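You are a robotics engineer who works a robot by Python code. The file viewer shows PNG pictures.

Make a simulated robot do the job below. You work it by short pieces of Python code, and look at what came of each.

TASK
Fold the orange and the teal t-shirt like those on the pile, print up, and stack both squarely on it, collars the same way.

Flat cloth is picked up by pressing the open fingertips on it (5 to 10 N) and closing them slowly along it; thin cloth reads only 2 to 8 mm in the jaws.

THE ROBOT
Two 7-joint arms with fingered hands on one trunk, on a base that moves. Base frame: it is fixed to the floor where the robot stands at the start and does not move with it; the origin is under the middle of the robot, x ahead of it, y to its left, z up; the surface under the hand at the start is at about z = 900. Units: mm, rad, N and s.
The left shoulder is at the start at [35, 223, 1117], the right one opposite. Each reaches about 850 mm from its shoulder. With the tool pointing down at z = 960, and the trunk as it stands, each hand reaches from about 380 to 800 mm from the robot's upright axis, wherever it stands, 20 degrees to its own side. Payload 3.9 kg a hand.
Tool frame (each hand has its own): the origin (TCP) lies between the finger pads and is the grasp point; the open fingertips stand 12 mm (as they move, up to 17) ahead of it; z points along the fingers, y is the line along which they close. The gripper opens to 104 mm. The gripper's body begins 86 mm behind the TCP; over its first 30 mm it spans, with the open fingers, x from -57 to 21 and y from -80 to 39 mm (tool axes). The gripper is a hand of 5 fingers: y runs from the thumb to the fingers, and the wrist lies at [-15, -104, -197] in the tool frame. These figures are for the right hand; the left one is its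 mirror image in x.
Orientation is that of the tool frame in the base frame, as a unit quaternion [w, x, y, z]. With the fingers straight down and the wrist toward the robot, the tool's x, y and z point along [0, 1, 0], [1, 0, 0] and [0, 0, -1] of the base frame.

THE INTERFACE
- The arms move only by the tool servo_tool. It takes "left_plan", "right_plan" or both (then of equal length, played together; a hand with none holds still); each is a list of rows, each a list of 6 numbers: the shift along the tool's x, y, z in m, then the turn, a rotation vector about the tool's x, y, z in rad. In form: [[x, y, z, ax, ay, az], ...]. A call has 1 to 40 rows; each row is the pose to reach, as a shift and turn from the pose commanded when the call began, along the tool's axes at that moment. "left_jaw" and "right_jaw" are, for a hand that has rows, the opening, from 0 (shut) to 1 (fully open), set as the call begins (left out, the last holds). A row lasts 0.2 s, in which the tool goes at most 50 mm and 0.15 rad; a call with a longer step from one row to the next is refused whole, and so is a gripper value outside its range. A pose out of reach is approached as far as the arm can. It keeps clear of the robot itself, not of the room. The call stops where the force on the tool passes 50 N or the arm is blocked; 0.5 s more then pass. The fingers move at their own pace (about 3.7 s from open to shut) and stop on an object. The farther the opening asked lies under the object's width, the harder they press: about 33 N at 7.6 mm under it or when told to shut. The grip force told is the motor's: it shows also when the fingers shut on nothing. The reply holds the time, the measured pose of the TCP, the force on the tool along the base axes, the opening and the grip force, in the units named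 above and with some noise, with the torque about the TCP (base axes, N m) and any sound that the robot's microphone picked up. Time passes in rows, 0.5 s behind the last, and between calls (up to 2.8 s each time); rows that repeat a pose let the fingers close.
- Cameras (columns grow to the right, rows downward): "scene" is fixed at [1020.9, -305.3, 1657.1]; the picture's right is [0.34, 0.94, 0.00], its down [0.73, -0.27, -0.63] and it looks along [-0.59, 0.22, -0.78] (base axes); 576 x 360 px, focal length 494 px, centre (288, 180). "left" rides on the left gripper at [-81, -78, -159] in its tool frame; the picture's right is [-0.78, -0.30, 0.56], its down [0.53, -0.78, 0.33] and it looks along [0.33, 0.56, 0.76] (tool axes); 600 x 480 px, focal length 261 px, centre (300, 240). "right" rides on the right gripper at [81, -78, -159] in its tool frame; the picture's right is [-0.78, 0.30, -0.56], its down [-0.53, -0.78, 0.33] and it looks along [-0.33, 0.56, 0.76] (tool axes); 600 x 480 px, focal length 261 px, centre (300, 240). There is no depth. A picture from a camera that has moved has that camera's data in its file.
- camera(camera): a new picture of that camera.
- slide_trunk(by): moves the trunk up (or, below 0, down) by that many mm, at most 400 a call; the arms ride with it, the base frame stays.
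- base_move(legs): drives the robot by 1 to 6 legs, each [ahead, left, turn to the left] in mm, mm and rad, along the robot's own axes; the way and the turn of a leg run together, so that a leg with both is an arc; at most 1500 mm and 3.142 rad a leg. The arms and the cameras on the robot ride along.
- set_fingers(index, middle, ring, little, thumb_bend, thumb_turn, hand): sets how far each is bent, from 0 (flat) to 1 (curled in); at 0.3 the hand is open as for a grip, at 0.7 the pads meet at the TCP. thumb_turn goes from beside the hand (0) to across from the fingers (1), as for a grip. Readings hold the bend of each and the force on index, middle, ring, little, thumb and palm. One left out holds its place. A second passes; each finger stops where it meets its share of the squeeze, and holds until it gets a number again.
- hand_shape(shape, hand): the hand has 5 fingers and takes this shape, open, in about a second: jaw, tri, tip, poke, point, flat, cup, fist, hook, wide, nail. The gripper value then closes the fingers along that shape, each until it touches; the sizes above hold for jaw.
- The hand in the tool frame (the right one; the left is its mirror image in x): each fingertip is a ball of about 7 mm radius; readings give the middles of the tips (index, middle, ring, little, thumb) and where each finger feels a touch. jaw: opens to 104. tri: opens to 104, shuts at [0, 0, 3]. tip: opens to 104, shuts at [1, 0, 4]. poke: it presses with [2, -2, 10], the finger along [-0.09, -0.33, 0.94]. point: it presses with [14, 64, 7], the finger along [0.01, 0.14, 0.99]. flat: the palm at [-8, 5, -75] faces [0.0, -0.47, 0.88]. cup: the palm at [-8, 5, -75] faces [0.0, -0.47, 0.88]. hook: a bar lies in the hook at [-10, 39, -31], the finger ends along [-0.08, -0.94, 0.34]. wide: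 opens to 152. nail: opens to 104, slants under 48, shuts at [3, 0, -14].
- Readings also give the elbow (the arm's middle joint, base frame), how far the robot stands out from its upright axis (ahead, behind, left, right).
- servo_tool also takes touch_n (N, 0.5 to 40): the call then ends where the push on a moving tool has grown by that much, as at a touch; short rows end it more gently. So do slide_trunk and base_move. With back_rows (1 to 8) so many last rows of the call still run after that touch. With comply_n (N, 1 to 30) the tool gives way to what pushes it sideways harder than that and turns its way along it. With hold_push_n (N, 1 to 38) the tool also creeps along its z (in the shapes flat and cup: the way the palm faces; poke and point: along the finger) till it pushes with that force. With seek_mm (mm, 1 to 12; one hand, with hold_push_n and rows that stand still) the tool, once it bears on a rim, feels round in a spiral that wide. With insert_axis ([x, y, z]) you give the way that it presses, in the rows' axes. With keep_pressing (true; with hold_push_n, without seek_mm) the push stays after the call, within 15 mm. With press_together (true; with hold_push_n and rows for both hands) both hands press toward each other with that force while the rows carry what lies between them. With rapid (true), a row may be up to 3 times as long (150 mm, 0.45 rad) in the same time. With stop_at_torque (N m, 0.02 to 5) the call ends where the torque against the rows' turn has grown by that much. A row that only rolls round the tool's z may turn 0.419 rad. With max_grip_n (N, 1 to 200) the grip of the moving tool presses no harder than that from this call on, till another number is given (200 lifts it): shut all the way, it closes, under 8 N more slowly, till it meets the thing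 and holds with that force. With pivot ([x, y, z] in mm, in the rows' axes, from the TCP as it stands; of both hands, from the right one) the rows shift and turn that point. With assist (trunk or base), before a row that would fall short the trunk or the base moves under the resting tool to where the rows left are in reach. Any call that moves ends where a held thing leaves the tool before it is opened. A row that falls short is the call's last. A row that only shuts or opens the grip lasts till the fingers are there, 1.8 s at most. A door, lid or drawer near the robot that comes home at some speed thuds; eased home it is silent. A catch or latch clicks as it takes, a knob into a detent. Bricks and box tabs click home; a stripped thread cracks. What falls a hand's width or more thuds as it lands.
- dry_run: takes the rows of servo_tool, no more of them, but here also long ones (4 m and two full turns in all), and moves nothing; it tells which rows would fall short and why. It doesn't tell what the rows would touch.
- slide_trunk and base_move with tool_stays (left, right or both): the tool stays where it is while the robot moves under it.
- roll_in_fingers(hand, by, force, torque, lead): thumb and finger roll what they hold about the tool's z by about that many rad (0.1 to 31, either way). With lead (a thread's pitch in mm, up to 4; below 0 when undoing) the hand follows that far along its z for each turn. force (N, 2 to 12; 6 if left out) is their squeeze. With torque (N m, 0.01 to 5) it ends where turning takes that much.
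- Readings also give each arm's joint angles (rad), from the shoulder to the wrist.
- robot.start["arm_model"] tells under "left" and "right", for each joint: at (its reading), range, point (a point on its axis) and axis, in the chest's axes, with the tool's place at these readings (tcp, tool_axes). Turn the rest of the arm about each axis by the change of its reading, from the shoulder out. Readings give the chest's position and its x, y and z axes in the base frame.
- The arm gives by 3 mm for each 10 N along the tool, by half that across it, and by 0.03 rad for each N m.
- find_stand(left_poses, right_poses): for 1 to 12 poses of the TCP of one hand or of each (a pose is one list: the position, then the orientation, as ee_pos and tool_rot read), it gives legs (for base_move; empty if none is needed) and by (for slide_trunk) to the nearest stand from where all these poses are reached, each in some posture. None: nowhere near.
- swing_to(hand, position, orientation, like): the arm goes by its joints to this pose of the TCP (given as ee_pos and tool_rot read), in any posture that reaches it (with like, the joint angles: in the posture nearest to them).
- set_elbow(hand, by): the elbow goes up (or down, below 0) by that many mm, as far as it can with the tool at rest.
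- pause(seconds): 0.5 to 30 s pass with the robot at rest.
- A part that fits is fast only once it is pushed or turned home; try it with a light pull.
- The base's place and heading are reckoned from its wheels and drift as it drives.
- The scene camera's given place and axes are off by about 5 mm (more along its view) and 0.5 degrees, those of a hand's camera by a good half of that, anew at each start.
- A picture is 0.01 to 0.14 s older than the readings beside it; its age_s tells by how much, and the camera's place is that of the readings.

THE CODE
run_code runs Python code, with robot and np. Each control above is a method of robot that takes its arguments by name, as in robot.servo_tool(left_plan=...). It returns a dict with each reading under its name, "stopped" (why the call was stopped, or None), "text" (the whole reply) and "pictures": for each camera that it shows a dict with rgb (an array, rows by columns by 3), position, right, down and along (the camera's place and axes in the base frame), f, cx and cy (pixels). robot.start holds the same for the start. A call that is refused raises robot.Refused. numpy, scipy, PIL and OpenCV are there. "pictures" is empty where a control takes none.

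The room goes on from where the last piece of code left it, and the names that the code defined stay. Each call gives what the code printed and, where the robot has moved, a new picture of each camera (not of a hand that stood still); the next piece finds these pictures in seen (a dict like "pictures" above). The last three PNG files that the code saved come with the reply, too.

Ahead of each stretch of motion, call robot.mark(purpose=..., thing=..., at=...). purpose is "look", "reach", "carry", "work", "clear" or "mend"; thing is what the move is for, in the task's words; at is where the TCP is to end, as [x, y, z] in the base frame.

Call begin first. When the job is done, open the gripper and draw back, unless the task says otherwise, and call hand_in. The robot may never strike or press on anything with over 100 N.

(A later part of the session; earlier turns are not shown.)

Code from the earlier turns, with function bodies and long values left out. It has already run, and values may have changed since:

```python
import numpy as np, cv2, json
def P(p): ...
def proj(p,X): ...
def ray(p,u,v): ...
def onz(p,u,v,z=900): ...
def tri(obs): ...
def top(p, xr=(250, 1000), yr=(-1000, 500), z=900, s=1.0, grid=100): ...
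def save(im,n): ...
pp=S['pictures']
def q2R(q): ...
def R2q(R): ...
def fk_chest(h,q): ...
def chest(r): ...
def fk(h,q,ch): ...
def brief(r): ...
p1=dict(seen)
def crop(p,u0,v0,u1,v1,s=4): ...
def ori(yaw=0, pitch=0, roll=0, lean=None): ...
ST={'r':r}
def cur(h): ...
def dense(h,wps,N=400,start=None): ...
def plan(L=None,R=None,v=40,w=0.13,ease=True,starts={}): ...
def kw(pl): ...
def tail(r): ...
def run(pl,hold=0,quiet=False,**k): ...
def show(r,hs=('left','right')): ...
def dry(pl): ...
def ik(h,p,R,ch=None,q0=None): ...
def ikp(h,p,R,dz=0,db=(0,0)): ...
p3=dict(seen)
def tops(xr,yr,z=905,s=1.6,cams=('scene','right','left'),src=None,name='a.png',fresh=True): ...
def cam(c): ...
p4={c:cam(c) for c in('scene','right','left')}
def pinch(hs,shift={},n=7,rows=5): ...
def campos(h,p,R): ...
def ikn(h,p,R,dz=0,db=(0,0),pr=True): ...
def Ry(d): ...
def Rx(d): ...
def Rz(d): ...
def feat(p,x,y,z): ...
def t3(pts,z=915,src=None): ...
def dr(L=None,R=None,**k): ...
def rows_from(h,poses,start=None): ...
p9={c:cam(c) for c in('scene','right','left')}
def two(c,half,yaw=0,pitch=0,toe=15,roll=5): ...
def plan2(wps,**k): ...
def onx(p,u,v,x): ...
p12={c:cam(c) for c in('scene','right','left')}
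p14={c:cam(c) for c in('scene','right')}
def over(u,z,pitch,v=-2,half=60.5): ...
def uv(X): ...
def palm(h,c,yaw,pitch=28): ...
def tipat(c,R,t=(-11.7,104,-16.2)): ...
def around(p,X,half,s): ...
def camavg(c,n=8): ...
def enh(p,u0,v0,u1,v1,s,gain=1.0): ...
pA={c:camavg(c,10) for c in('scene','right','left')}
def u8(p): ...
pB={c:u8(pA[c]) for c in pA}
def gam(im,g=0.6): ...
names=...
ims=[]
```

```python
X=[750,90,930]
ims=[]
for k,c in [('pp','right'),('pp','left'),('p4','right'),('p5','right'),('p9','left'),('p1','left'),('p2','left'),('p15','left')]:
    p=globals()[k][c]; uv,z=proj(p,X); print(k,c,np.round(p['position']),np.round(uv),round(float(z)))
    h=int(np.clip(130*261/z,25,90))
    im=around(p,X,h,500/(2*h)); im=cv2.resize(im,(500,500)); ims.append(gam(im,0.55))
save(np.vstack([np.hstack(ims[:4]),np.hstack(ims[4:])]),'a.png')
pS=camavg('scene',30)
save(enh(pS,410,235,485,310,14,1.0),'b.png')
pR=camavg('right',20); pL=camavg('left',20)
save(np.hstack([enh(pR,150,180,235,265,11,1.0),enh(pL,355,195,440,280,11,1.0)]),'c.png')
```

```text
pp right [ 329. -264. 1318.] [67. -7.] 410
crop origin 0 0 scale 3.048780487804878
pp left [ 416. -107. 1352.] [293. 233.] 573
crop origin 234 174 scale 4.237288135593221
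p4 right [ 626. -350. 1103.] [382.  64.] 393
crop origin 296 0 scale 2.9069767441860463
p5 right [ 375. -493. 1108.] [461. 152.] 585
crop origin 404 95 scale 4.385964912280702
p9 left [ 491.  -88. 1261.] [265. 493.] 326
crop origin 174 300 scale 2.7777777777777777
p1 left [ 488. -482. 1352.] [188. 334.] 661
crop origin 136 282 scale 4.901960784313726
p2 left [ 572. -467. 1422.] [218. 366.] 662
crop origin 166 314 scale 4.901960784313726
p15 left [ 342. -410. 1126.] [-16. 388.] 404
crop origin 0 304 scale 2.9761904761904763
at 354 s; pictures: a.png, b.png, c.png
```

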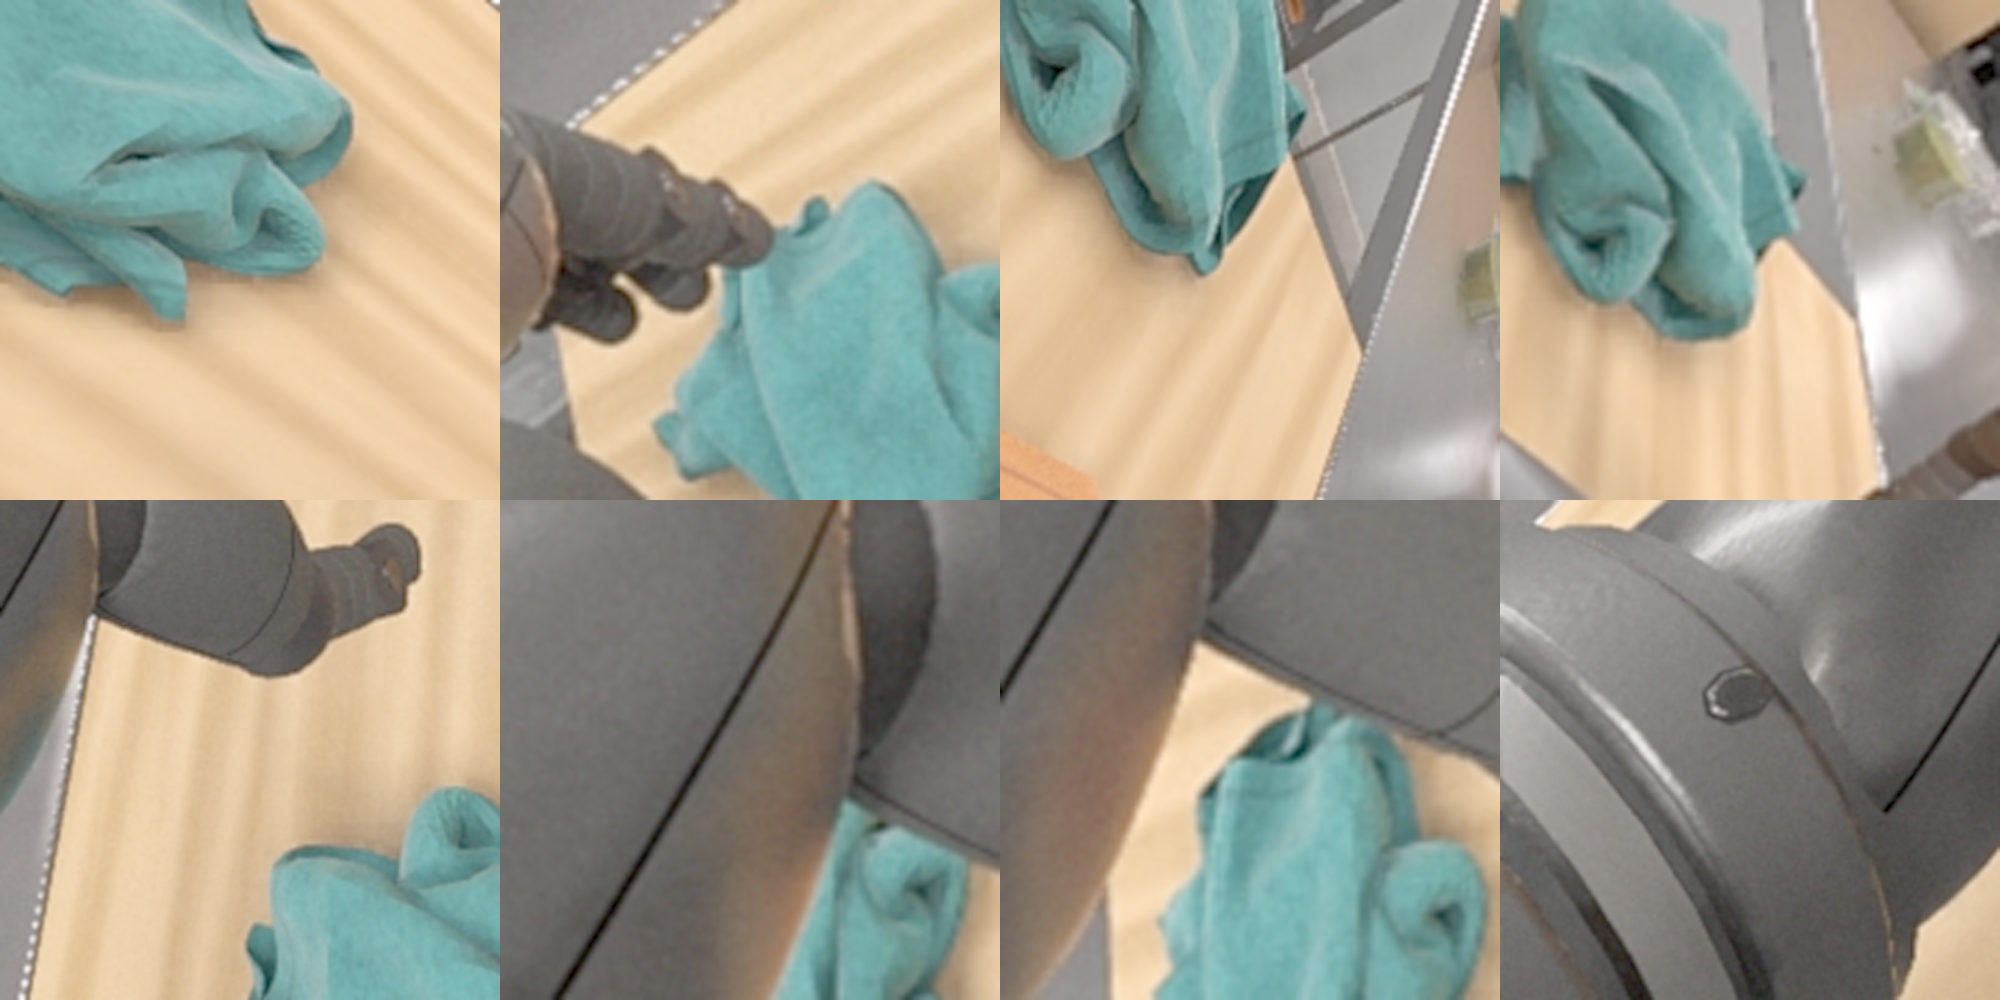

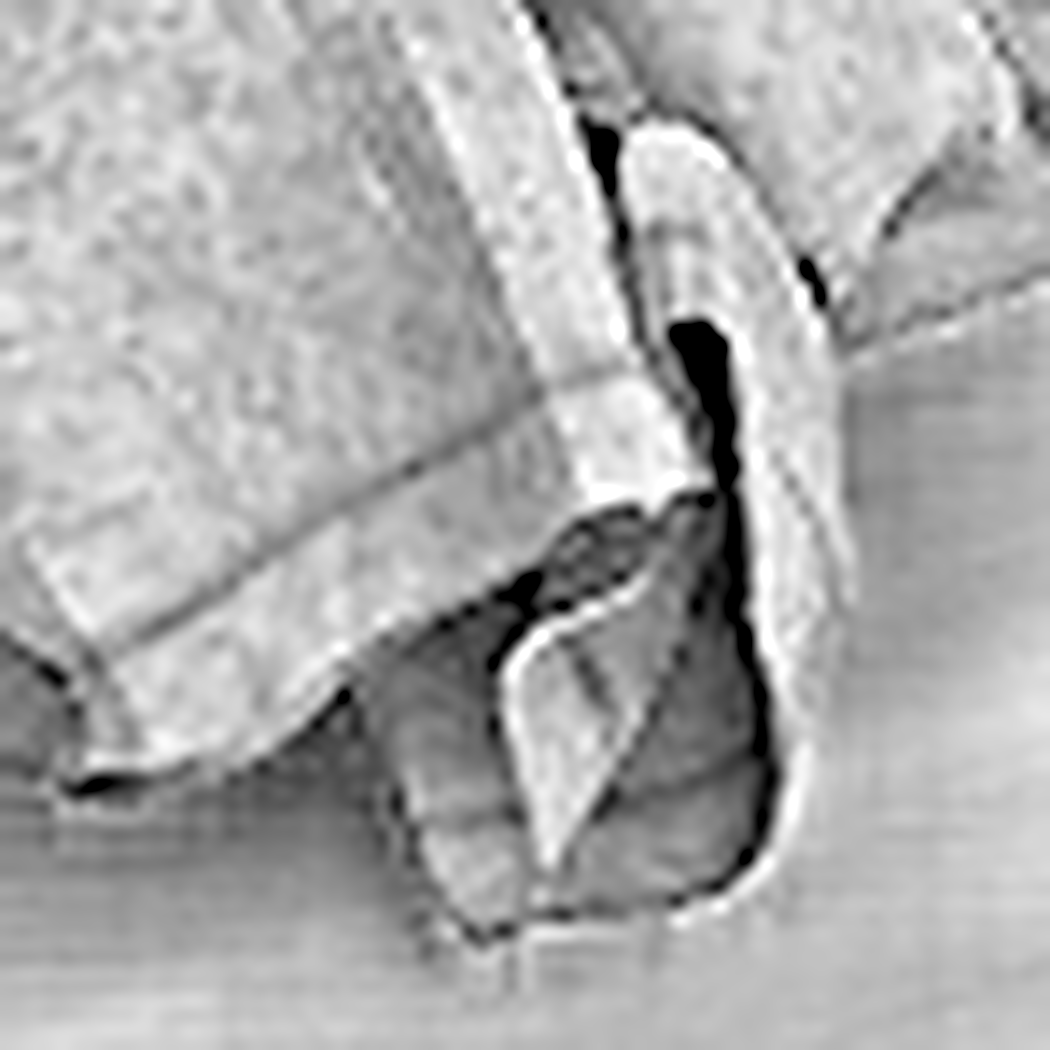

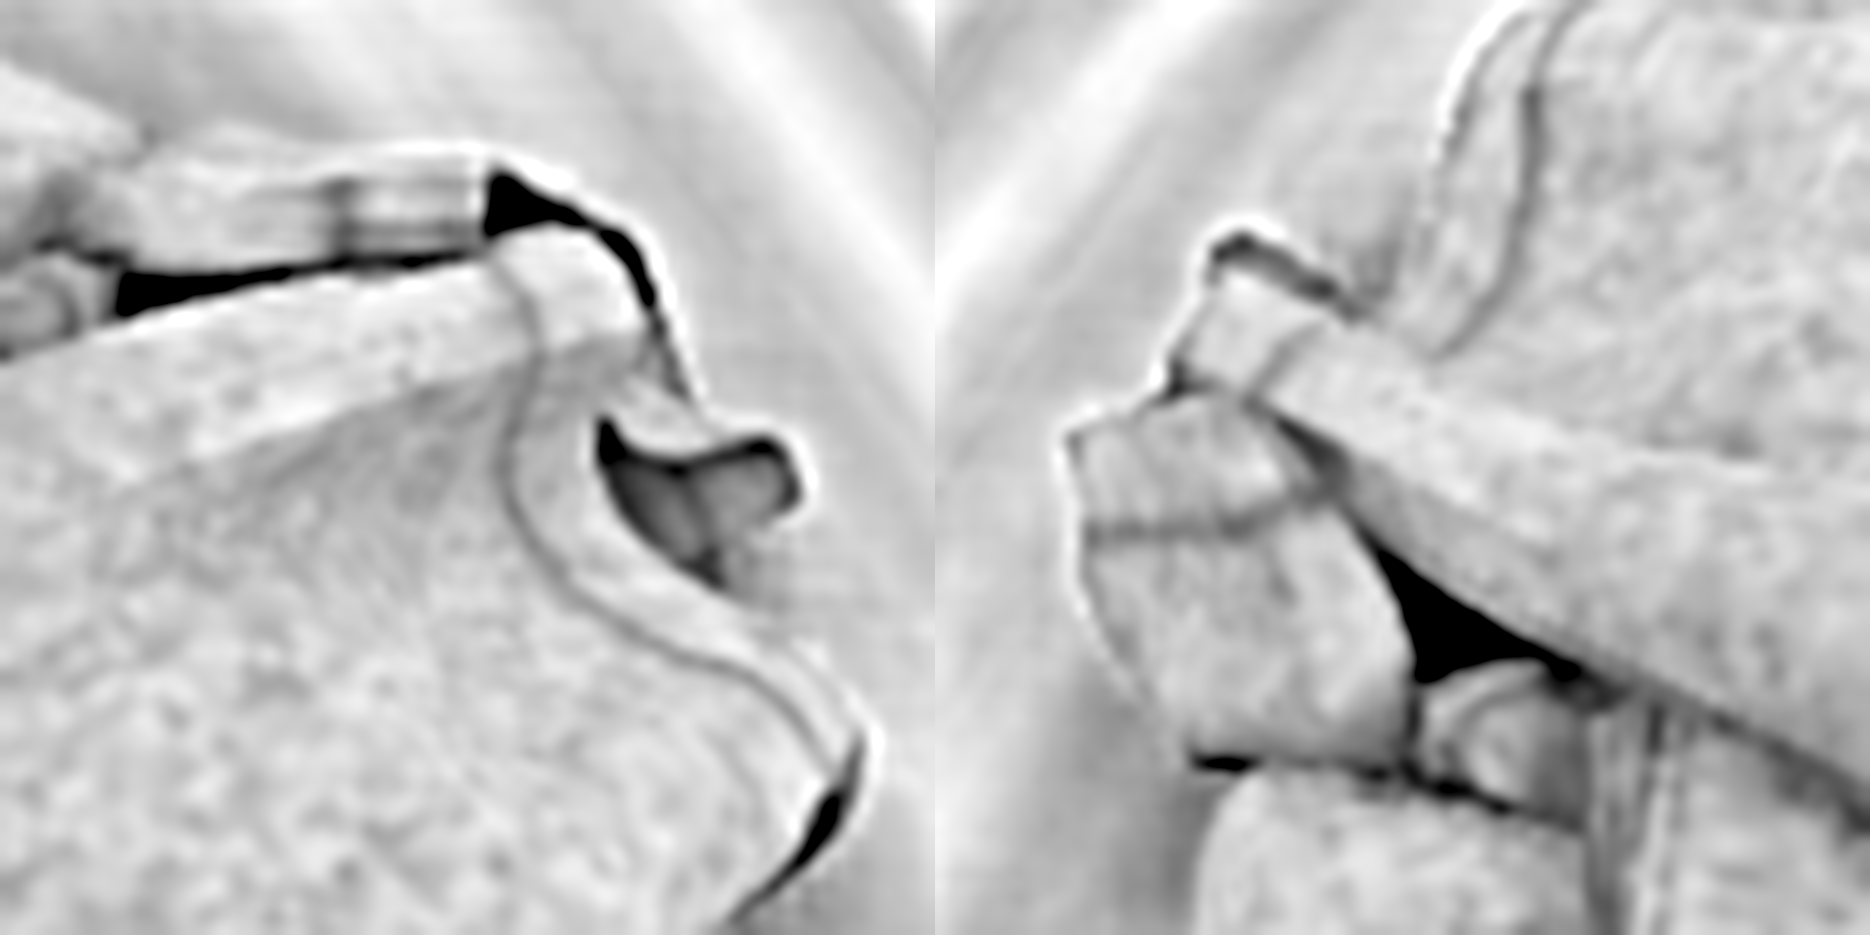

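```python
Sx=lambda x,y:(pS,410+x/14,235+y/14)
Rr=lambda x,y:(pR,150+x/11,180+y/11)
Ll=lambda x,y:(pL,355+(x-935)/11,195+y/11)
for n,o in dict(ridge=[Sx(640,505),Rr(632,300),Ll(1190,325)],
  ridgeline=[Sx(590,378),Rr(535,320),Ll(1280,365)],
  walltop=[Sx(700,320),Rr(487,200),Ll(1130,420)],
  tipB_SR=[Sx(550,875),Rr(770,438)],tipB_SL=[Sx(550,875),Ll(1238,232)],
  cornerA=[Sx(475,940),Rr(800,505)],
  curl=[Sx(500,680),Rr(640,445)],
  rightend=[Sx(85,770),Rr(870,740)],
  sidefold=[(pS,370+620/7,195+140/7),(pR,49+292/5,136+283/5),(pL,324+457/5,136+800/5)],
  ).items():
    X,e=tri(o); print(n,X.round(),e)
save(top(p1['left'],xr=(400,920),yr=(-720,-150),z=903,s=2,grid=50),'a.png')
save(np.hstack([enh(pR,40,290,170,380,7,1.0)[:630],enh(pL,355,255,485,345,7,1.0)[:630]]),'b.png')
save(gam(np.hstack([crop(p9['left'],240,380,440,480,5),crop(pp['right'],0,0,200,100,5)]),0.55),'c.png')
```

```text
ridge [744.  94. 933.] [[2.4, -0.8], [0.5, 3.5], [-0.7, -0.1]]
ridgeline [729.  95. 938.] [[2.4, -1.0], [0.4, 4.0], [-1.2, -0.2]]
walltop [732. 109. 946.] [[4.1, -0.5], [1.6, 2.6], [2.8, -0.1]]
tipB_SR [769.  80. 893.] [[3.1, -0.7], [0.8, 3.3]]
tipB_SL [767.  72. 894.] [[-1.6, -0.5], [-1.7, 0.5]]
cornerA [770.  71. 885.] [[3.2, -0.6], [0.8, 3.3]]
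curl [748.  84. 902.] [[3.6, -0.8], [1.0, 4.1]]
rightend [744.  32. 907.] [[5.4, -0.7], [1.3, 6.0]]
sidefold [653. 152. 945.] [[1.5, -1.7], [1.5, 5.4], [-3.1, 0.1]]
at 354 s; pictures: a.png, b.png, c.png
```

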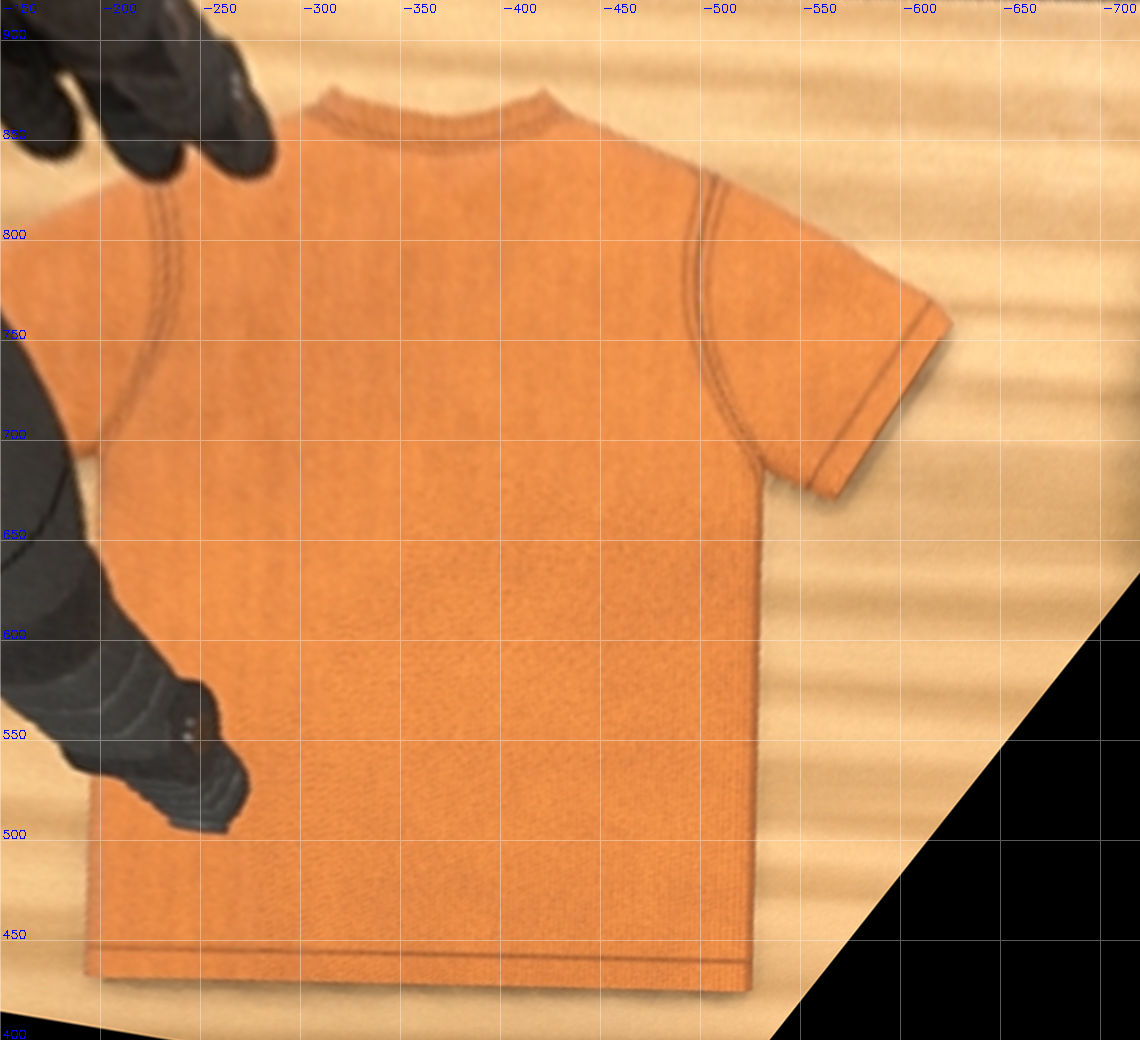

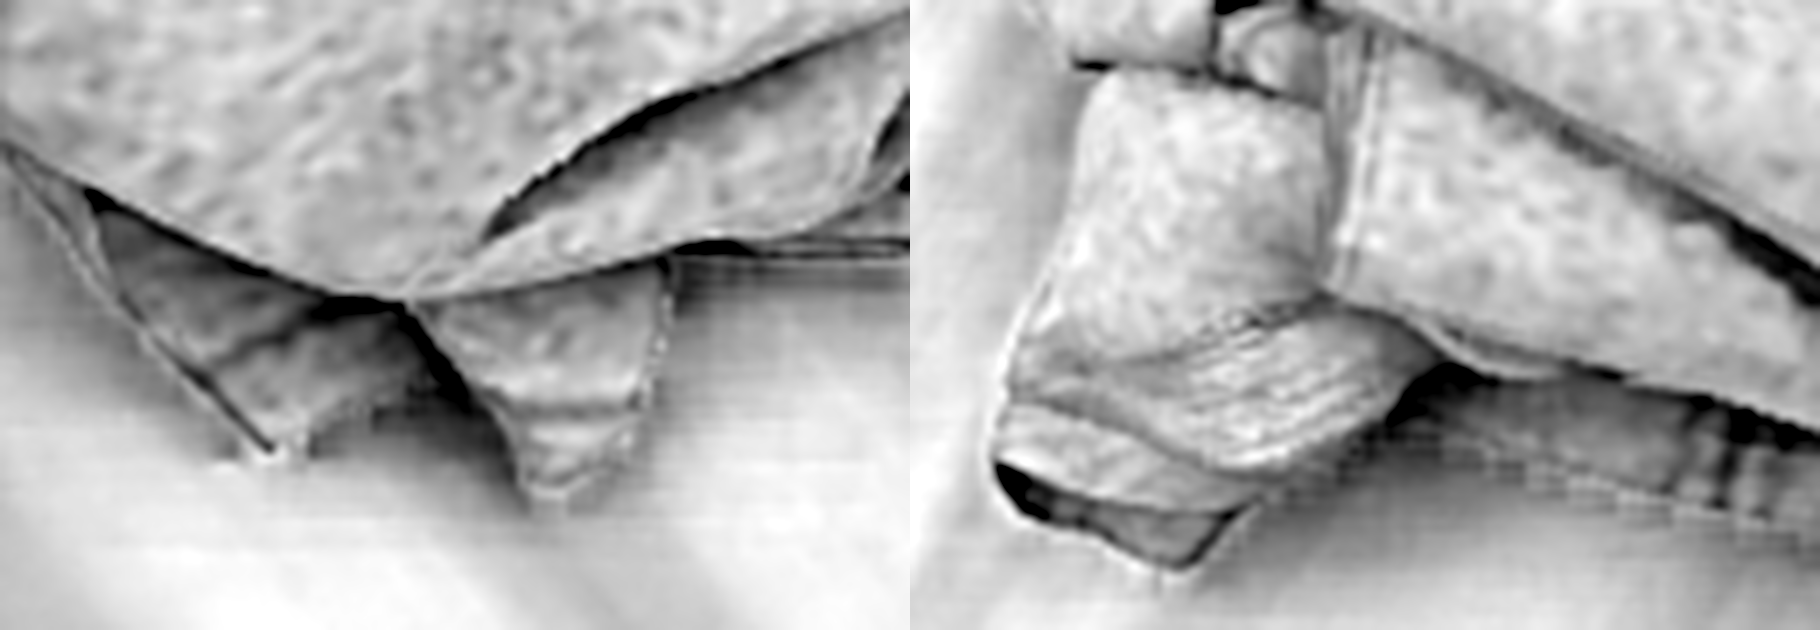

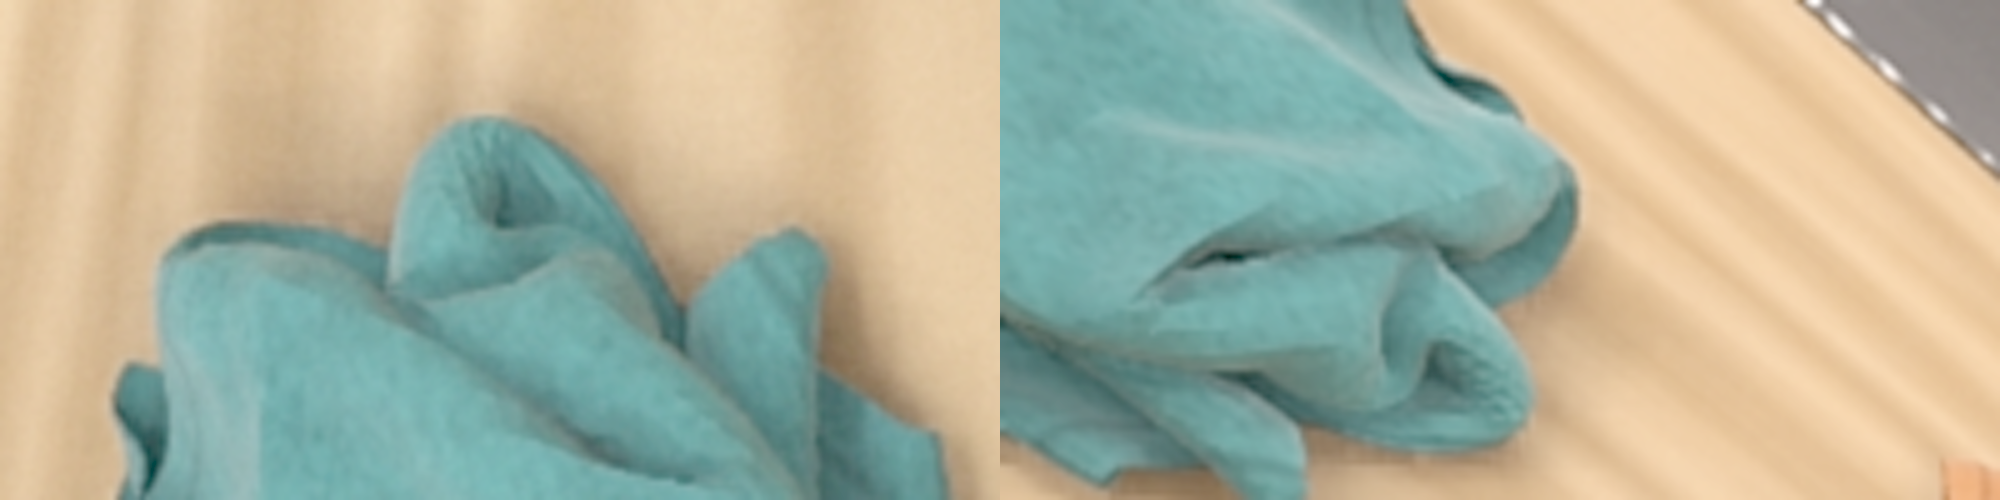

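```python
from scipy.optimize import least_squares
feats=dict(ridge=[Sx(640,505),Rr(632,300),Ll(1190,325)],
  ridgeline=[Sx(590,378),Rr(535,320),Ll(1280,365)],
  walltop=[Sx(700,320),Rr(487,200),Ll(1130,420)],
  cornerA=[Sx(475,940),Rr(800,505)],
  sidefold=[(pS,370+620/7,195+140/7),(pR,49+292/5,136+283/5),(pL,324+457/5,136+800/5)],
  cuff1=[(pS,370+868/7,195+320/7),(pR,49+335/5,136+135/5),(pL,324+348/5,136+1000/5)],
  cuff2=[(pS,370+830/7,195+392/7),(pR,49+203/5,136+218/5),(pL,324+215/5,136+925/5)])
for n,o in feats.items():
    if len(o)==3: X,e=tri(o[1:]); print('LR',n,X.round(),e,'scene resid',np.round(proj(pS,X)[0]-o[0][1:],1))
def shifted(p,d):
    q=dict(p); q['position']=np.array(p['position'],float)+[d[0],d[1],0]; return q
def res(d,keys=('ridge','ridgeline','walltop','sidefold','cornerA')):
    q=shifted(pS,d); out=[]
    for n in keys:
        o=[(q if a is pS else a,u,v) for a,u,v in feats[n]]
        X,e=tri(o); out+=list(np.ravel([proj(a,X)[0]-[u,v] for a,u,v in o]))
    return out
sol=least_squares(res,[0,0],diff_step=1e-2,x_scale=5); print(sol.x,np.round(sol.fun,1))
pS2=shifted(pS,sol.x)
S2=lambda x,y:(pS2,410+x/14,235+y/14)
for n,o in dict(ridge=[S2(640,505),Rr(632,300),Ll(1190,325)],walltop=[S2(700,320),Rr(487,200),Ll(1130,420)],
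  tipB_SR=[S2(550,875),Rr(770,438)],tipB_SL=[S2(550,875),Ll(1238,232)],cornerA=[S2(475,940),Rr(800,505)],cornerA_SL=[S2(475,940),Ll(1238,232)],
  curl=[S2(500,680),Rr(640,445)],rightend=[S2(85,770),Rr(870,740)]).items():
    X,e=tri(o); print(n,X.round(),e)
print('A on table',onz(*S2(475,940),902).round(),onz(*Rr(800,505),902).round(),'wall foot',onz(*S2(730,890),903).round())
save(gam(crop(u8(pS),300,150,576,360,4),0.8),'a.png')
```

```text
LR ridge [740.  96. 942.] [[-1.0, 0.7], [-1.0, -0.7]] scene resid [ 3.5 -5.7]
LR ridgeline [725.  97. 948.] [[-1.4, 0.9], [-1.4, -0.9]] scene resid [ 3.5 -6.2]
LR walltop [732. 111. 950.] [[0.8, -0.6], [0.8, 0.5]] scene resid [ 6.1 -2.3]
LR sidefold [649. 151. 959.] [[-2.2, 1.0], [-1.9, -1.3]] scene resid [ 2.  -7.8]
LR cuff1 [666. 197. 934.] [[-18.5, 3.7], [-12.0, -13.3]] scene resid [ -9.5 -25.1]
LR cuff2 [673. 206. 909.] [[11.3, -8.2], [11.9, 6.0]] scene resid [ -2.4 -25.9]
[-7.64828123 12.10481308] [-0.3  0.  -1.2  0.4 -1.1 -0.7 -0.2 -0.1 -1.4  0.8 -1.5 -0.8  1.4  0.5
 -0.2 -0.8  2.4 -0.6 -1.  -0.6 -1.1  1.3 -3.4 -0.4  0.6 -0.2  0.1  0.7]
ridge [740.  96. 942.] [[-0.3, 0.0], [-1.2, 0.4], [-1.1, -0.7]]
walltop [728. 110. 956.] [[1.4, 0.5], [-0.2, -0.8], [2.4, -0.6]]
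tipB_SR [764.  81. 905.] [[0.5, -0.1], [0.1, 0.5]]
tipB_SL [762.  76. 906.] [[-2.8, -0.8], [-3.0, 0.8]]
cornerA [766.  73. 897.] [[0.6, -0.2], [0.1, 0.7]]
cornerA_SL [765.  71. 896.] [[-0.8, -0.2], [-0.8, 0.2]]
curl [744.  85. 914.] [[1.0, -0.3], [0.3, 1.1]]
rightend [740.  34. 920.] [[2.9, -0.4], [0.7, 3.2]]
A on table [767.  69. 902.] [764.  73. 902.] wall foot [772. 100. 903.]
at 354 s; pictures: a.png
```

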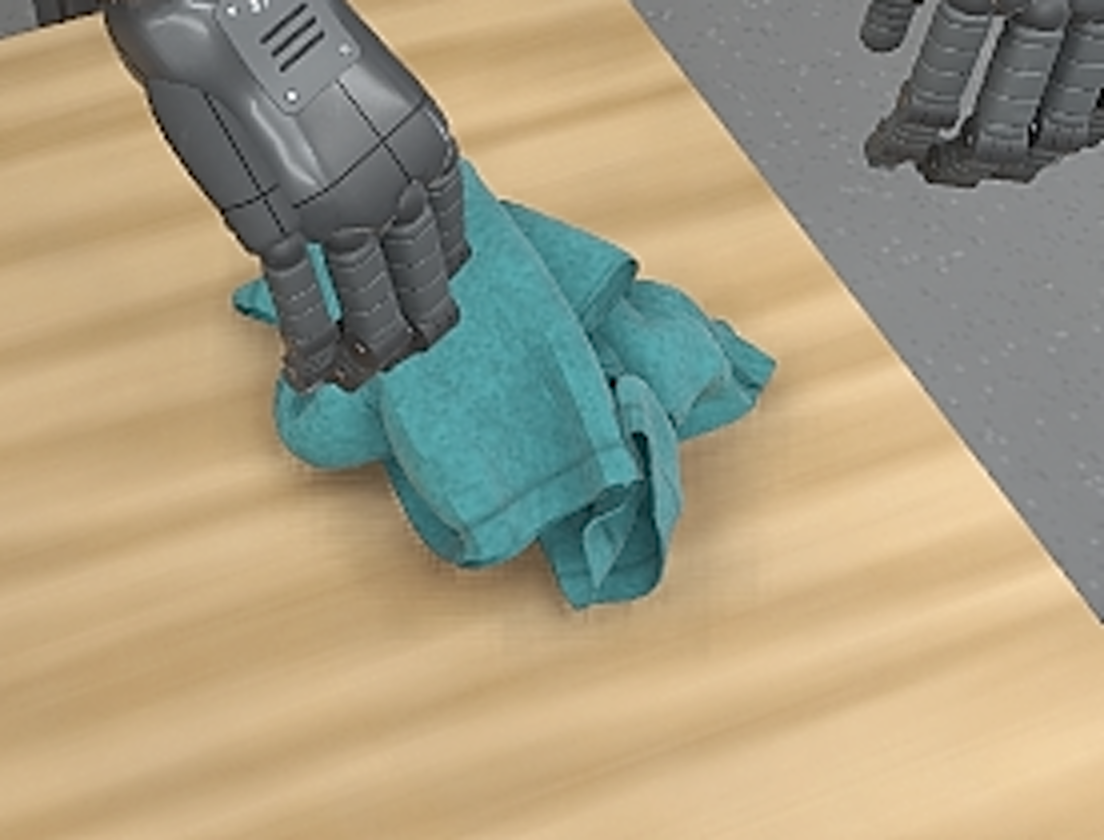

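```python
print(ST['r']['chest position'],[k for k in ST['r'] if 'chest' in k or 'base' in k])
for roll in (0,10,18):
    ikn('right',[758,106,920],ori(75,0,roll))
ikn('right',[758,106,920],ori(75,0,12),dz=-70)
ikn('right',[640,-100,1330],ori(60,20,0))
ikn('right',[640,-100,1330],ori(40,45,0))
print(dr(R=[([750,95,1010],ori(75,0,12)),([758,106,920],ori(75,0,12))]))
print(ori(75,0,12).round(2))
```

```text
[112.3, 28.5, 1191.6] ['chest position', 'chest axes']
right [758, 106, 920] err 0.1 margin 0.18 [ 1.42 -0.22 -1.11  0.23  1.6  -1.13 -1.03] el [ 463. -106. 1145.] wr [7.450e+02 1.000e+00 1.117e+03]
right [758, 106, 920] err 23.0 margin 0.09 [ 1.45 -0.23 -1.21  0.13  1.81 -1.21 -1.04] el [ 462. -100. 1151.] wr [ 751.  -15. 1114.]
right [758, 106, 920] err 41.7 margin 0.09 [ 1.45 -0.21 -1.31  0.13  1.97 -1.27 -1.  ] el [ 464. -107. 1148.] wr [ 753.  -27. 1108.]
right [758, 106, 920] err 23.7 margin 0.09 [ 1.56 -0.23 -1.19  0.13  1.83 -1.32 -0.97] el [ 465. -102. 1115.] wr [ 756.  -17. 1110.]
right [640, -100, 1330] err 0.0 margin 0.63 [ 1.84  0.68 -0.97  1.37  1.87 -1.37 -0.19] el [ 403. -388. 1267.] wr [ 570. -251. 1480.]
right [640, -100, 1330] err 0.0 margin 0.60 [ 1.64  0.94 -0.91  1.91  1.37 -0.84  0.4 ] el [ 353. -450. 1212.] wr [ 486. -249. 1396.]
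(10, ['right hand would fall short: row 7, 8, 9, 10 (row 7: the arm is stretched; short by 8.0 mm and 0.07 rad; the last pose is in reach with the trunk moved by -150.0 mm; with assist the robot looks for a place from which the rows are '])
[[-0.94  0.26 -0.2 ]
 [ 0.25  0.97  0.05]
 [ 0.21  0.   -0.98]]
at 354 s; pictures: scene
```

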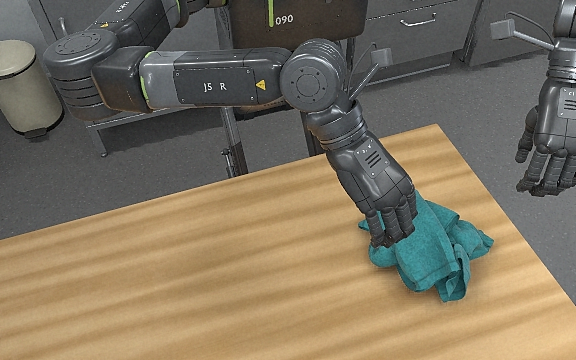

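```python
for roll in (-8,-14):
    ikn('right',[758,106,920],ori(72,0,roll))
    print(dr(R=[([745,95,1010],ori(72,0,roll)),([758,106,920],ori(72,0,roll))]))
R_=ori(72,0,-10)
for nm,t in dict(index=[6,20.5,3],middle=[-11,20.5,4],ring=[-28,21,0],thumb=[0,-21,2]).items(): print(nm,(np.array([758,106,920])+R_@t).round())
```

```text
right [758, 106, 920] err 0.0 margin 0.38 [ 1.37 -0.02 -1.28  0.72  1.48 -0.97 -0.69] el [ 470. -169. 1122.] wr [ 714.   11. 1117.]
(10, ['every row is in reach'])
right [758, 106, 920] err 0.0 margin 0.44 [ 1.36  0.04 -1.34  0.87  1.36 -0.91 -0.58] el [ 470. -187. 1118.] wr [ 694.   17. 1115.]
(10, ['every row is in reach'])
index [759. 127. 916.]
middle [775. 122. 918.]
ring [791. 117. 925.]
thumb [752.  86. 918.]
at 354 s; pictures: scene
```

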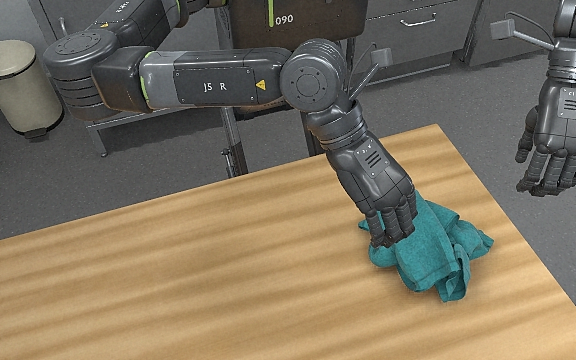

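```python
robot.mark(purpose='reach',thing='teal t-shirt (hem corner)',at=[763,111,921])
RG=ori(72,0,-9)
r=run(plan(R=[([762,106,985],RG)]),right_jaw=0.2)
q1={c:u8(camavg(c,6)) for c in('scene','right','left')}
save(gam(np.hstack([around(q1['right'],[755,95,920],75,6),around(q1['left'],[755,95,920],75,6)]),0.6),'a.png')
print(r['right_fingertips'] if 'right_fingertips' in r else [k for k in r])
```

```text
t 355.8 stopped None chest z 1190.5 [("right joints allow a turn about the tool's z of", [1.745, -0.175])]
  right [762.3, 105.9, 984.6] F [0.3, 0.1, -0.1] w 22.2 g 0.0 ff [0.0, 0.1, 0.1, 0.1, 0.0, 0.0] q [1.52, 0.0, -1.4, 0.76, 1.62, -1.0, -0.62] el [476.0, -179.0, 1169.0]
crop origin 165 231 scale 6
crop origin 298 150 scale 6
[[5.9, 17.4, 4.1], [-11.1, 17.2, 3.5], [-27.5, 18.4, -0.4], [-42.9, 19.9, -11.7], [-0.2, -18.3, 2.8]]
at 356 s; pictures: scene, right, a.png
```

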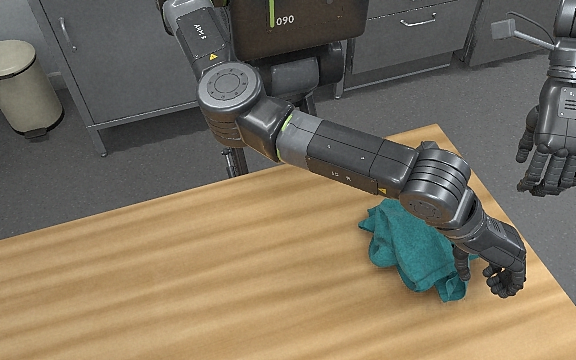

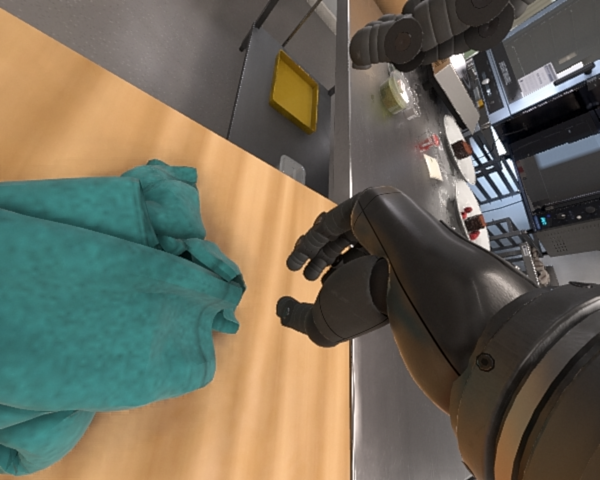

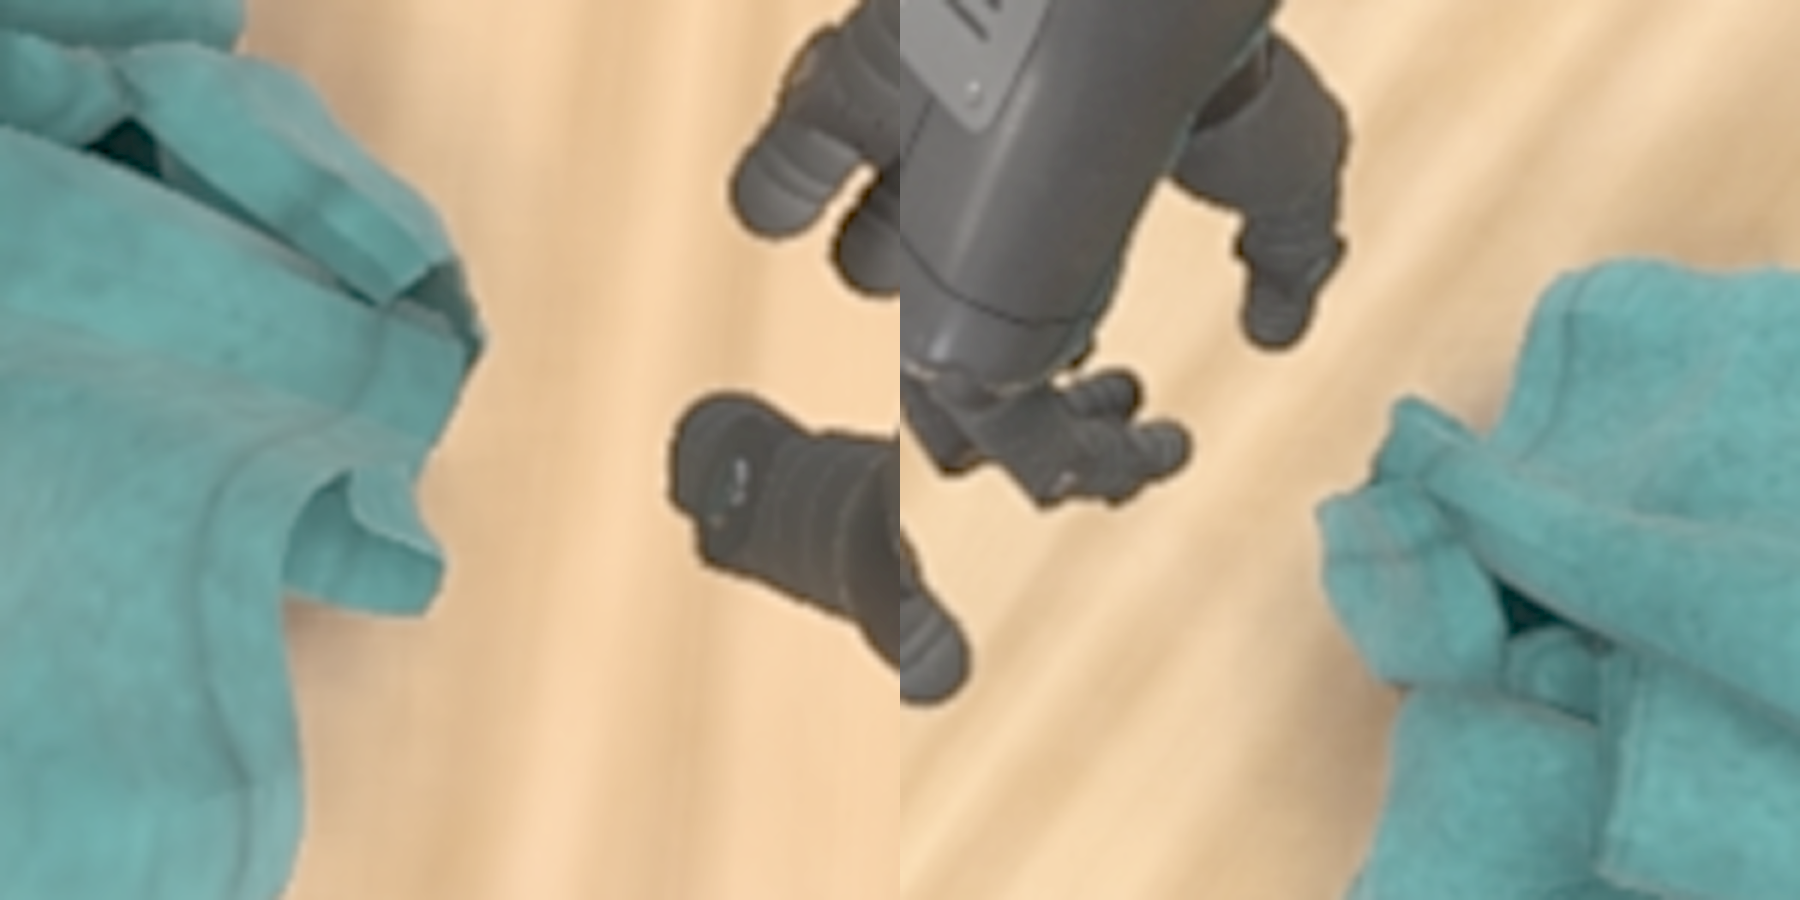

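```python
qR=camavg('right',20)
save(enh(qR,150,225,255,345,10,1.2),'a.png')
save(enh(qR,0,150,260,480,4,1.2),'b.png')
Q=lambda x,y:(qR,165+x/6,231+y/6)
for n,o in dict(walltop=[Q(440,262),Rr(487,172),Ll(1075,435)],wallbend=[Q(487,340),Rr(625,235)],wallbend2=[Q(487,340),S2(795,740)],wallbend3=[Q(487,340),S2(760,640)],A=[Q(425,615),Rr(800,505),S2(475,940)],B=[Q(440,555),S2(550,875),Rr(770,438)],curl=[Q(350,490),S2(500,680),Rr(620,430)]).items():
    X,e=tri(o); print(n,X.round(),e)
```

```text
walltop [736. 116. 947.] [[2.5, -0.2], [1.1, -0.4], [2.3, 1.4]]
wallbend [766. 116. 905.] [[-0.2, 0.0], [0.1, -0.1]]
wallbend2 [762. 114. 913.] [[-0.4, 0.5], [0.3, -0.1]]
wallbend3 [754. 110. 926.] [[-0.7, 1.0], [0.6, -0.2]]
A [766.  73. 898.] [[-1.0, 0.7], [0.3, 0.3], [0.9, -0.1]]
B [764.  82. 905.] [[0.0, 0.6], [0.6, -0.1], [-0.2, 0.4]]
curl [743.  88. 912.] [[-0.6, 0.7], [1.9, -0.4], [0.4, 1.7]]
at 356 s; pictures: a.png, b.png
```

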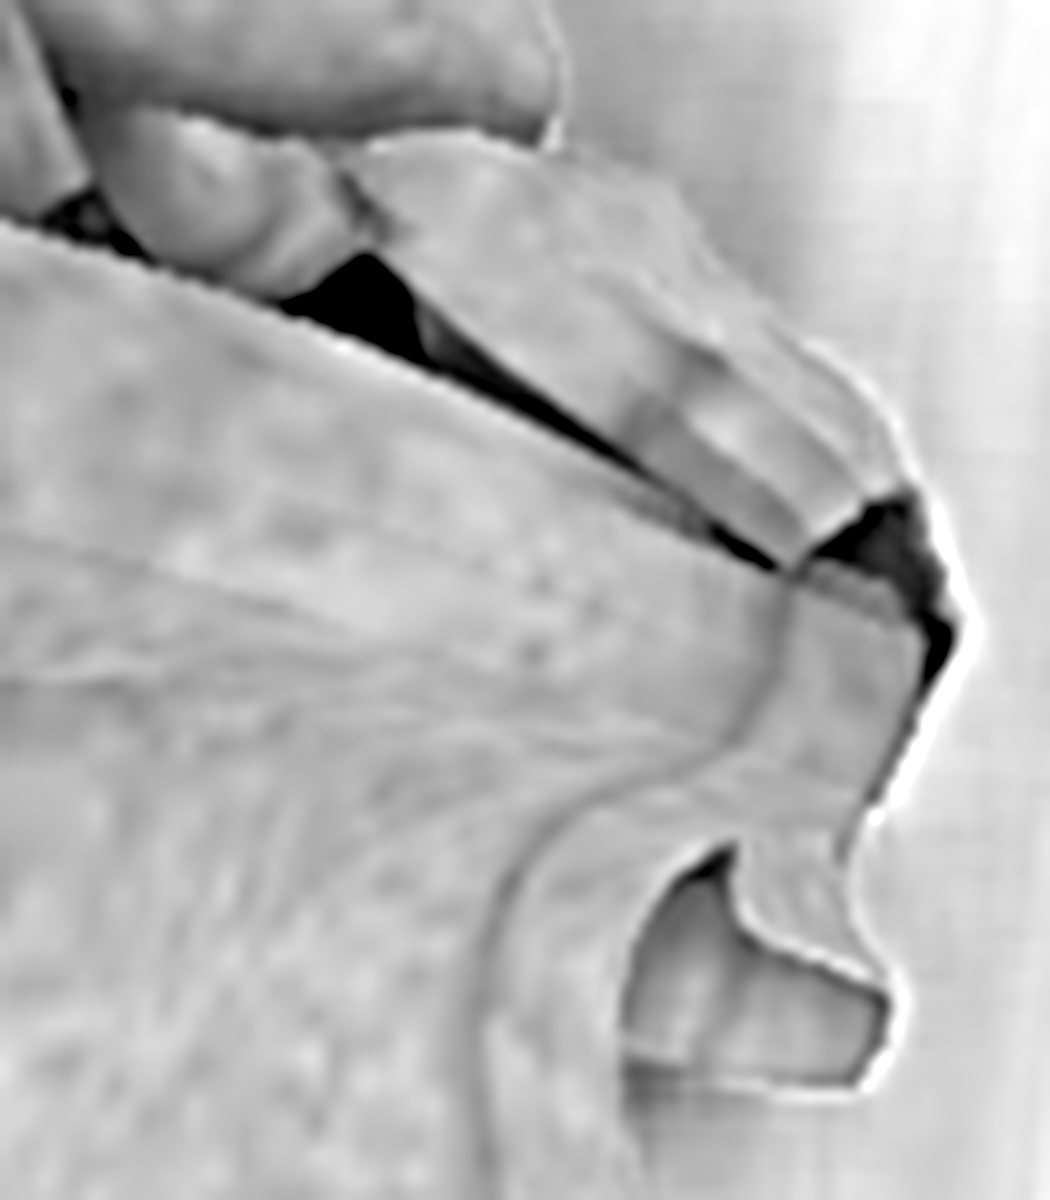

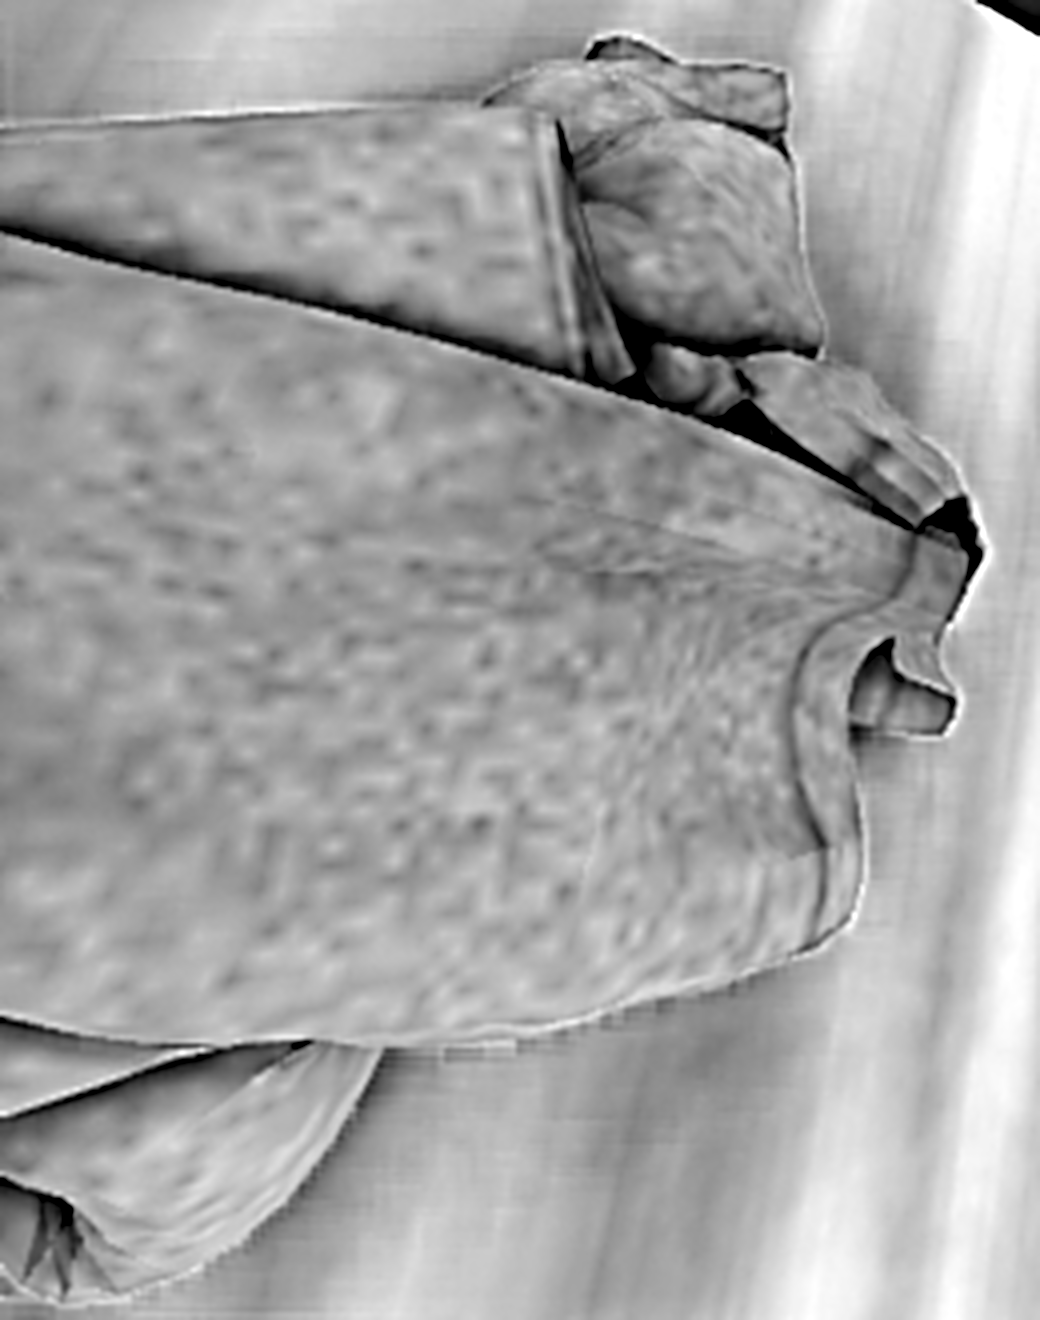

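```python
robot.mark(purpose='reach',thing='teal t-shirt (hem corner)',at=[754,122,917])
r=run(plan(R=[([774,117,940],RG),([770,120,919],RG),([754,122,917],RG)],v=25),right_jaw=0.23)
q2={c:u8(camavg(c,4)) for c in('scene','right','left')}
save(gam(np.hstack([around(q2['right'],[755,105,920],70,5),around(q2['left'],[755,105,920],70,5),around(q2['scene'],[760,95,920],50,7)]),0.6),'a.png')
```

```text
t 357.9 stopped None chest z 1190.5 [("right joints allow a turn about the tool's z of", [1.745, -0.175])]
  right [753.9, 122.7, 917.2] F [0.4, 0.2, -0.5] w 25.6 g 0.1 ff [0.0, 0.0, 0.0, 0.0, 0.0, 0.0] q [1.43, -0.02, -1.47, 0.75, 1.59, -0.88, -0.62] el [472.0, -169.0, 1136.0]
crop origin 228 242 scale 5
crop origin 299 160 scale 5
crop origin 411 231 scale 7
at 358 s; pictures: scene, right
```

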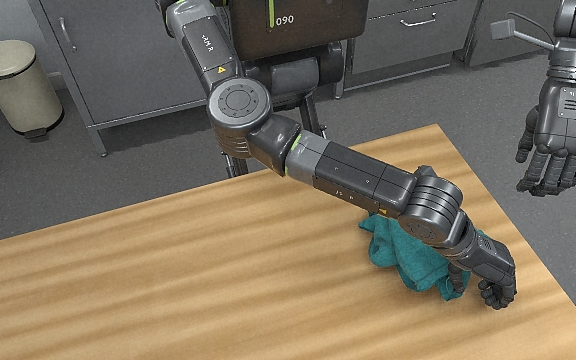

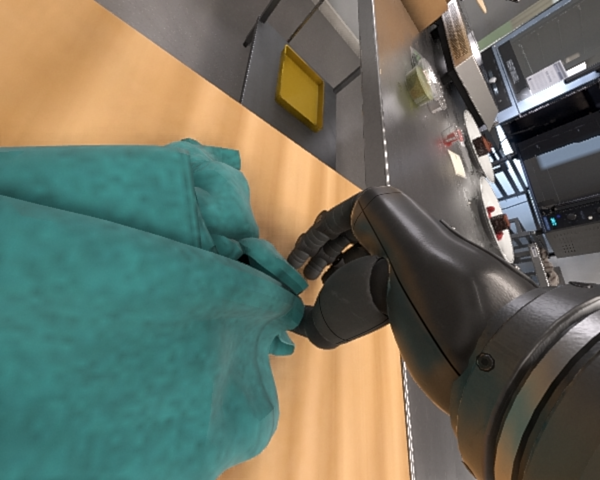

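View a.png

```text
The path a.png is not an absolute path, it should start with `/`. Maybe you meant /a.png?
```

```python
save(gam(np.hstack([around(q2['right'],[755,105,920],70,5),around(q2['left'],[755,105,920],70,5),around(q2['scene'],[760,95,920],50,7)]),0.6),'d.png')
```

```text
crop origin 228 242 scale 5
crop origin 299 160 scale 5
crop origin 411 231 scale 7
at 358 s; pictures: none, as the robot has not moved
```

```python
save(gam(np.hstack([around(q2['right'],[755,105,920],60,5),around(q2['left'],[755,105,920],60,5),around(q2['scene'],[760,95,920],50,6)]),0.6),'a.png')
```

```text
crop origin 238 252 scale 5
crop origin 309 170 scale 5
crop origin 411 231 scale 6
at 358 s; pictures: a.png
```

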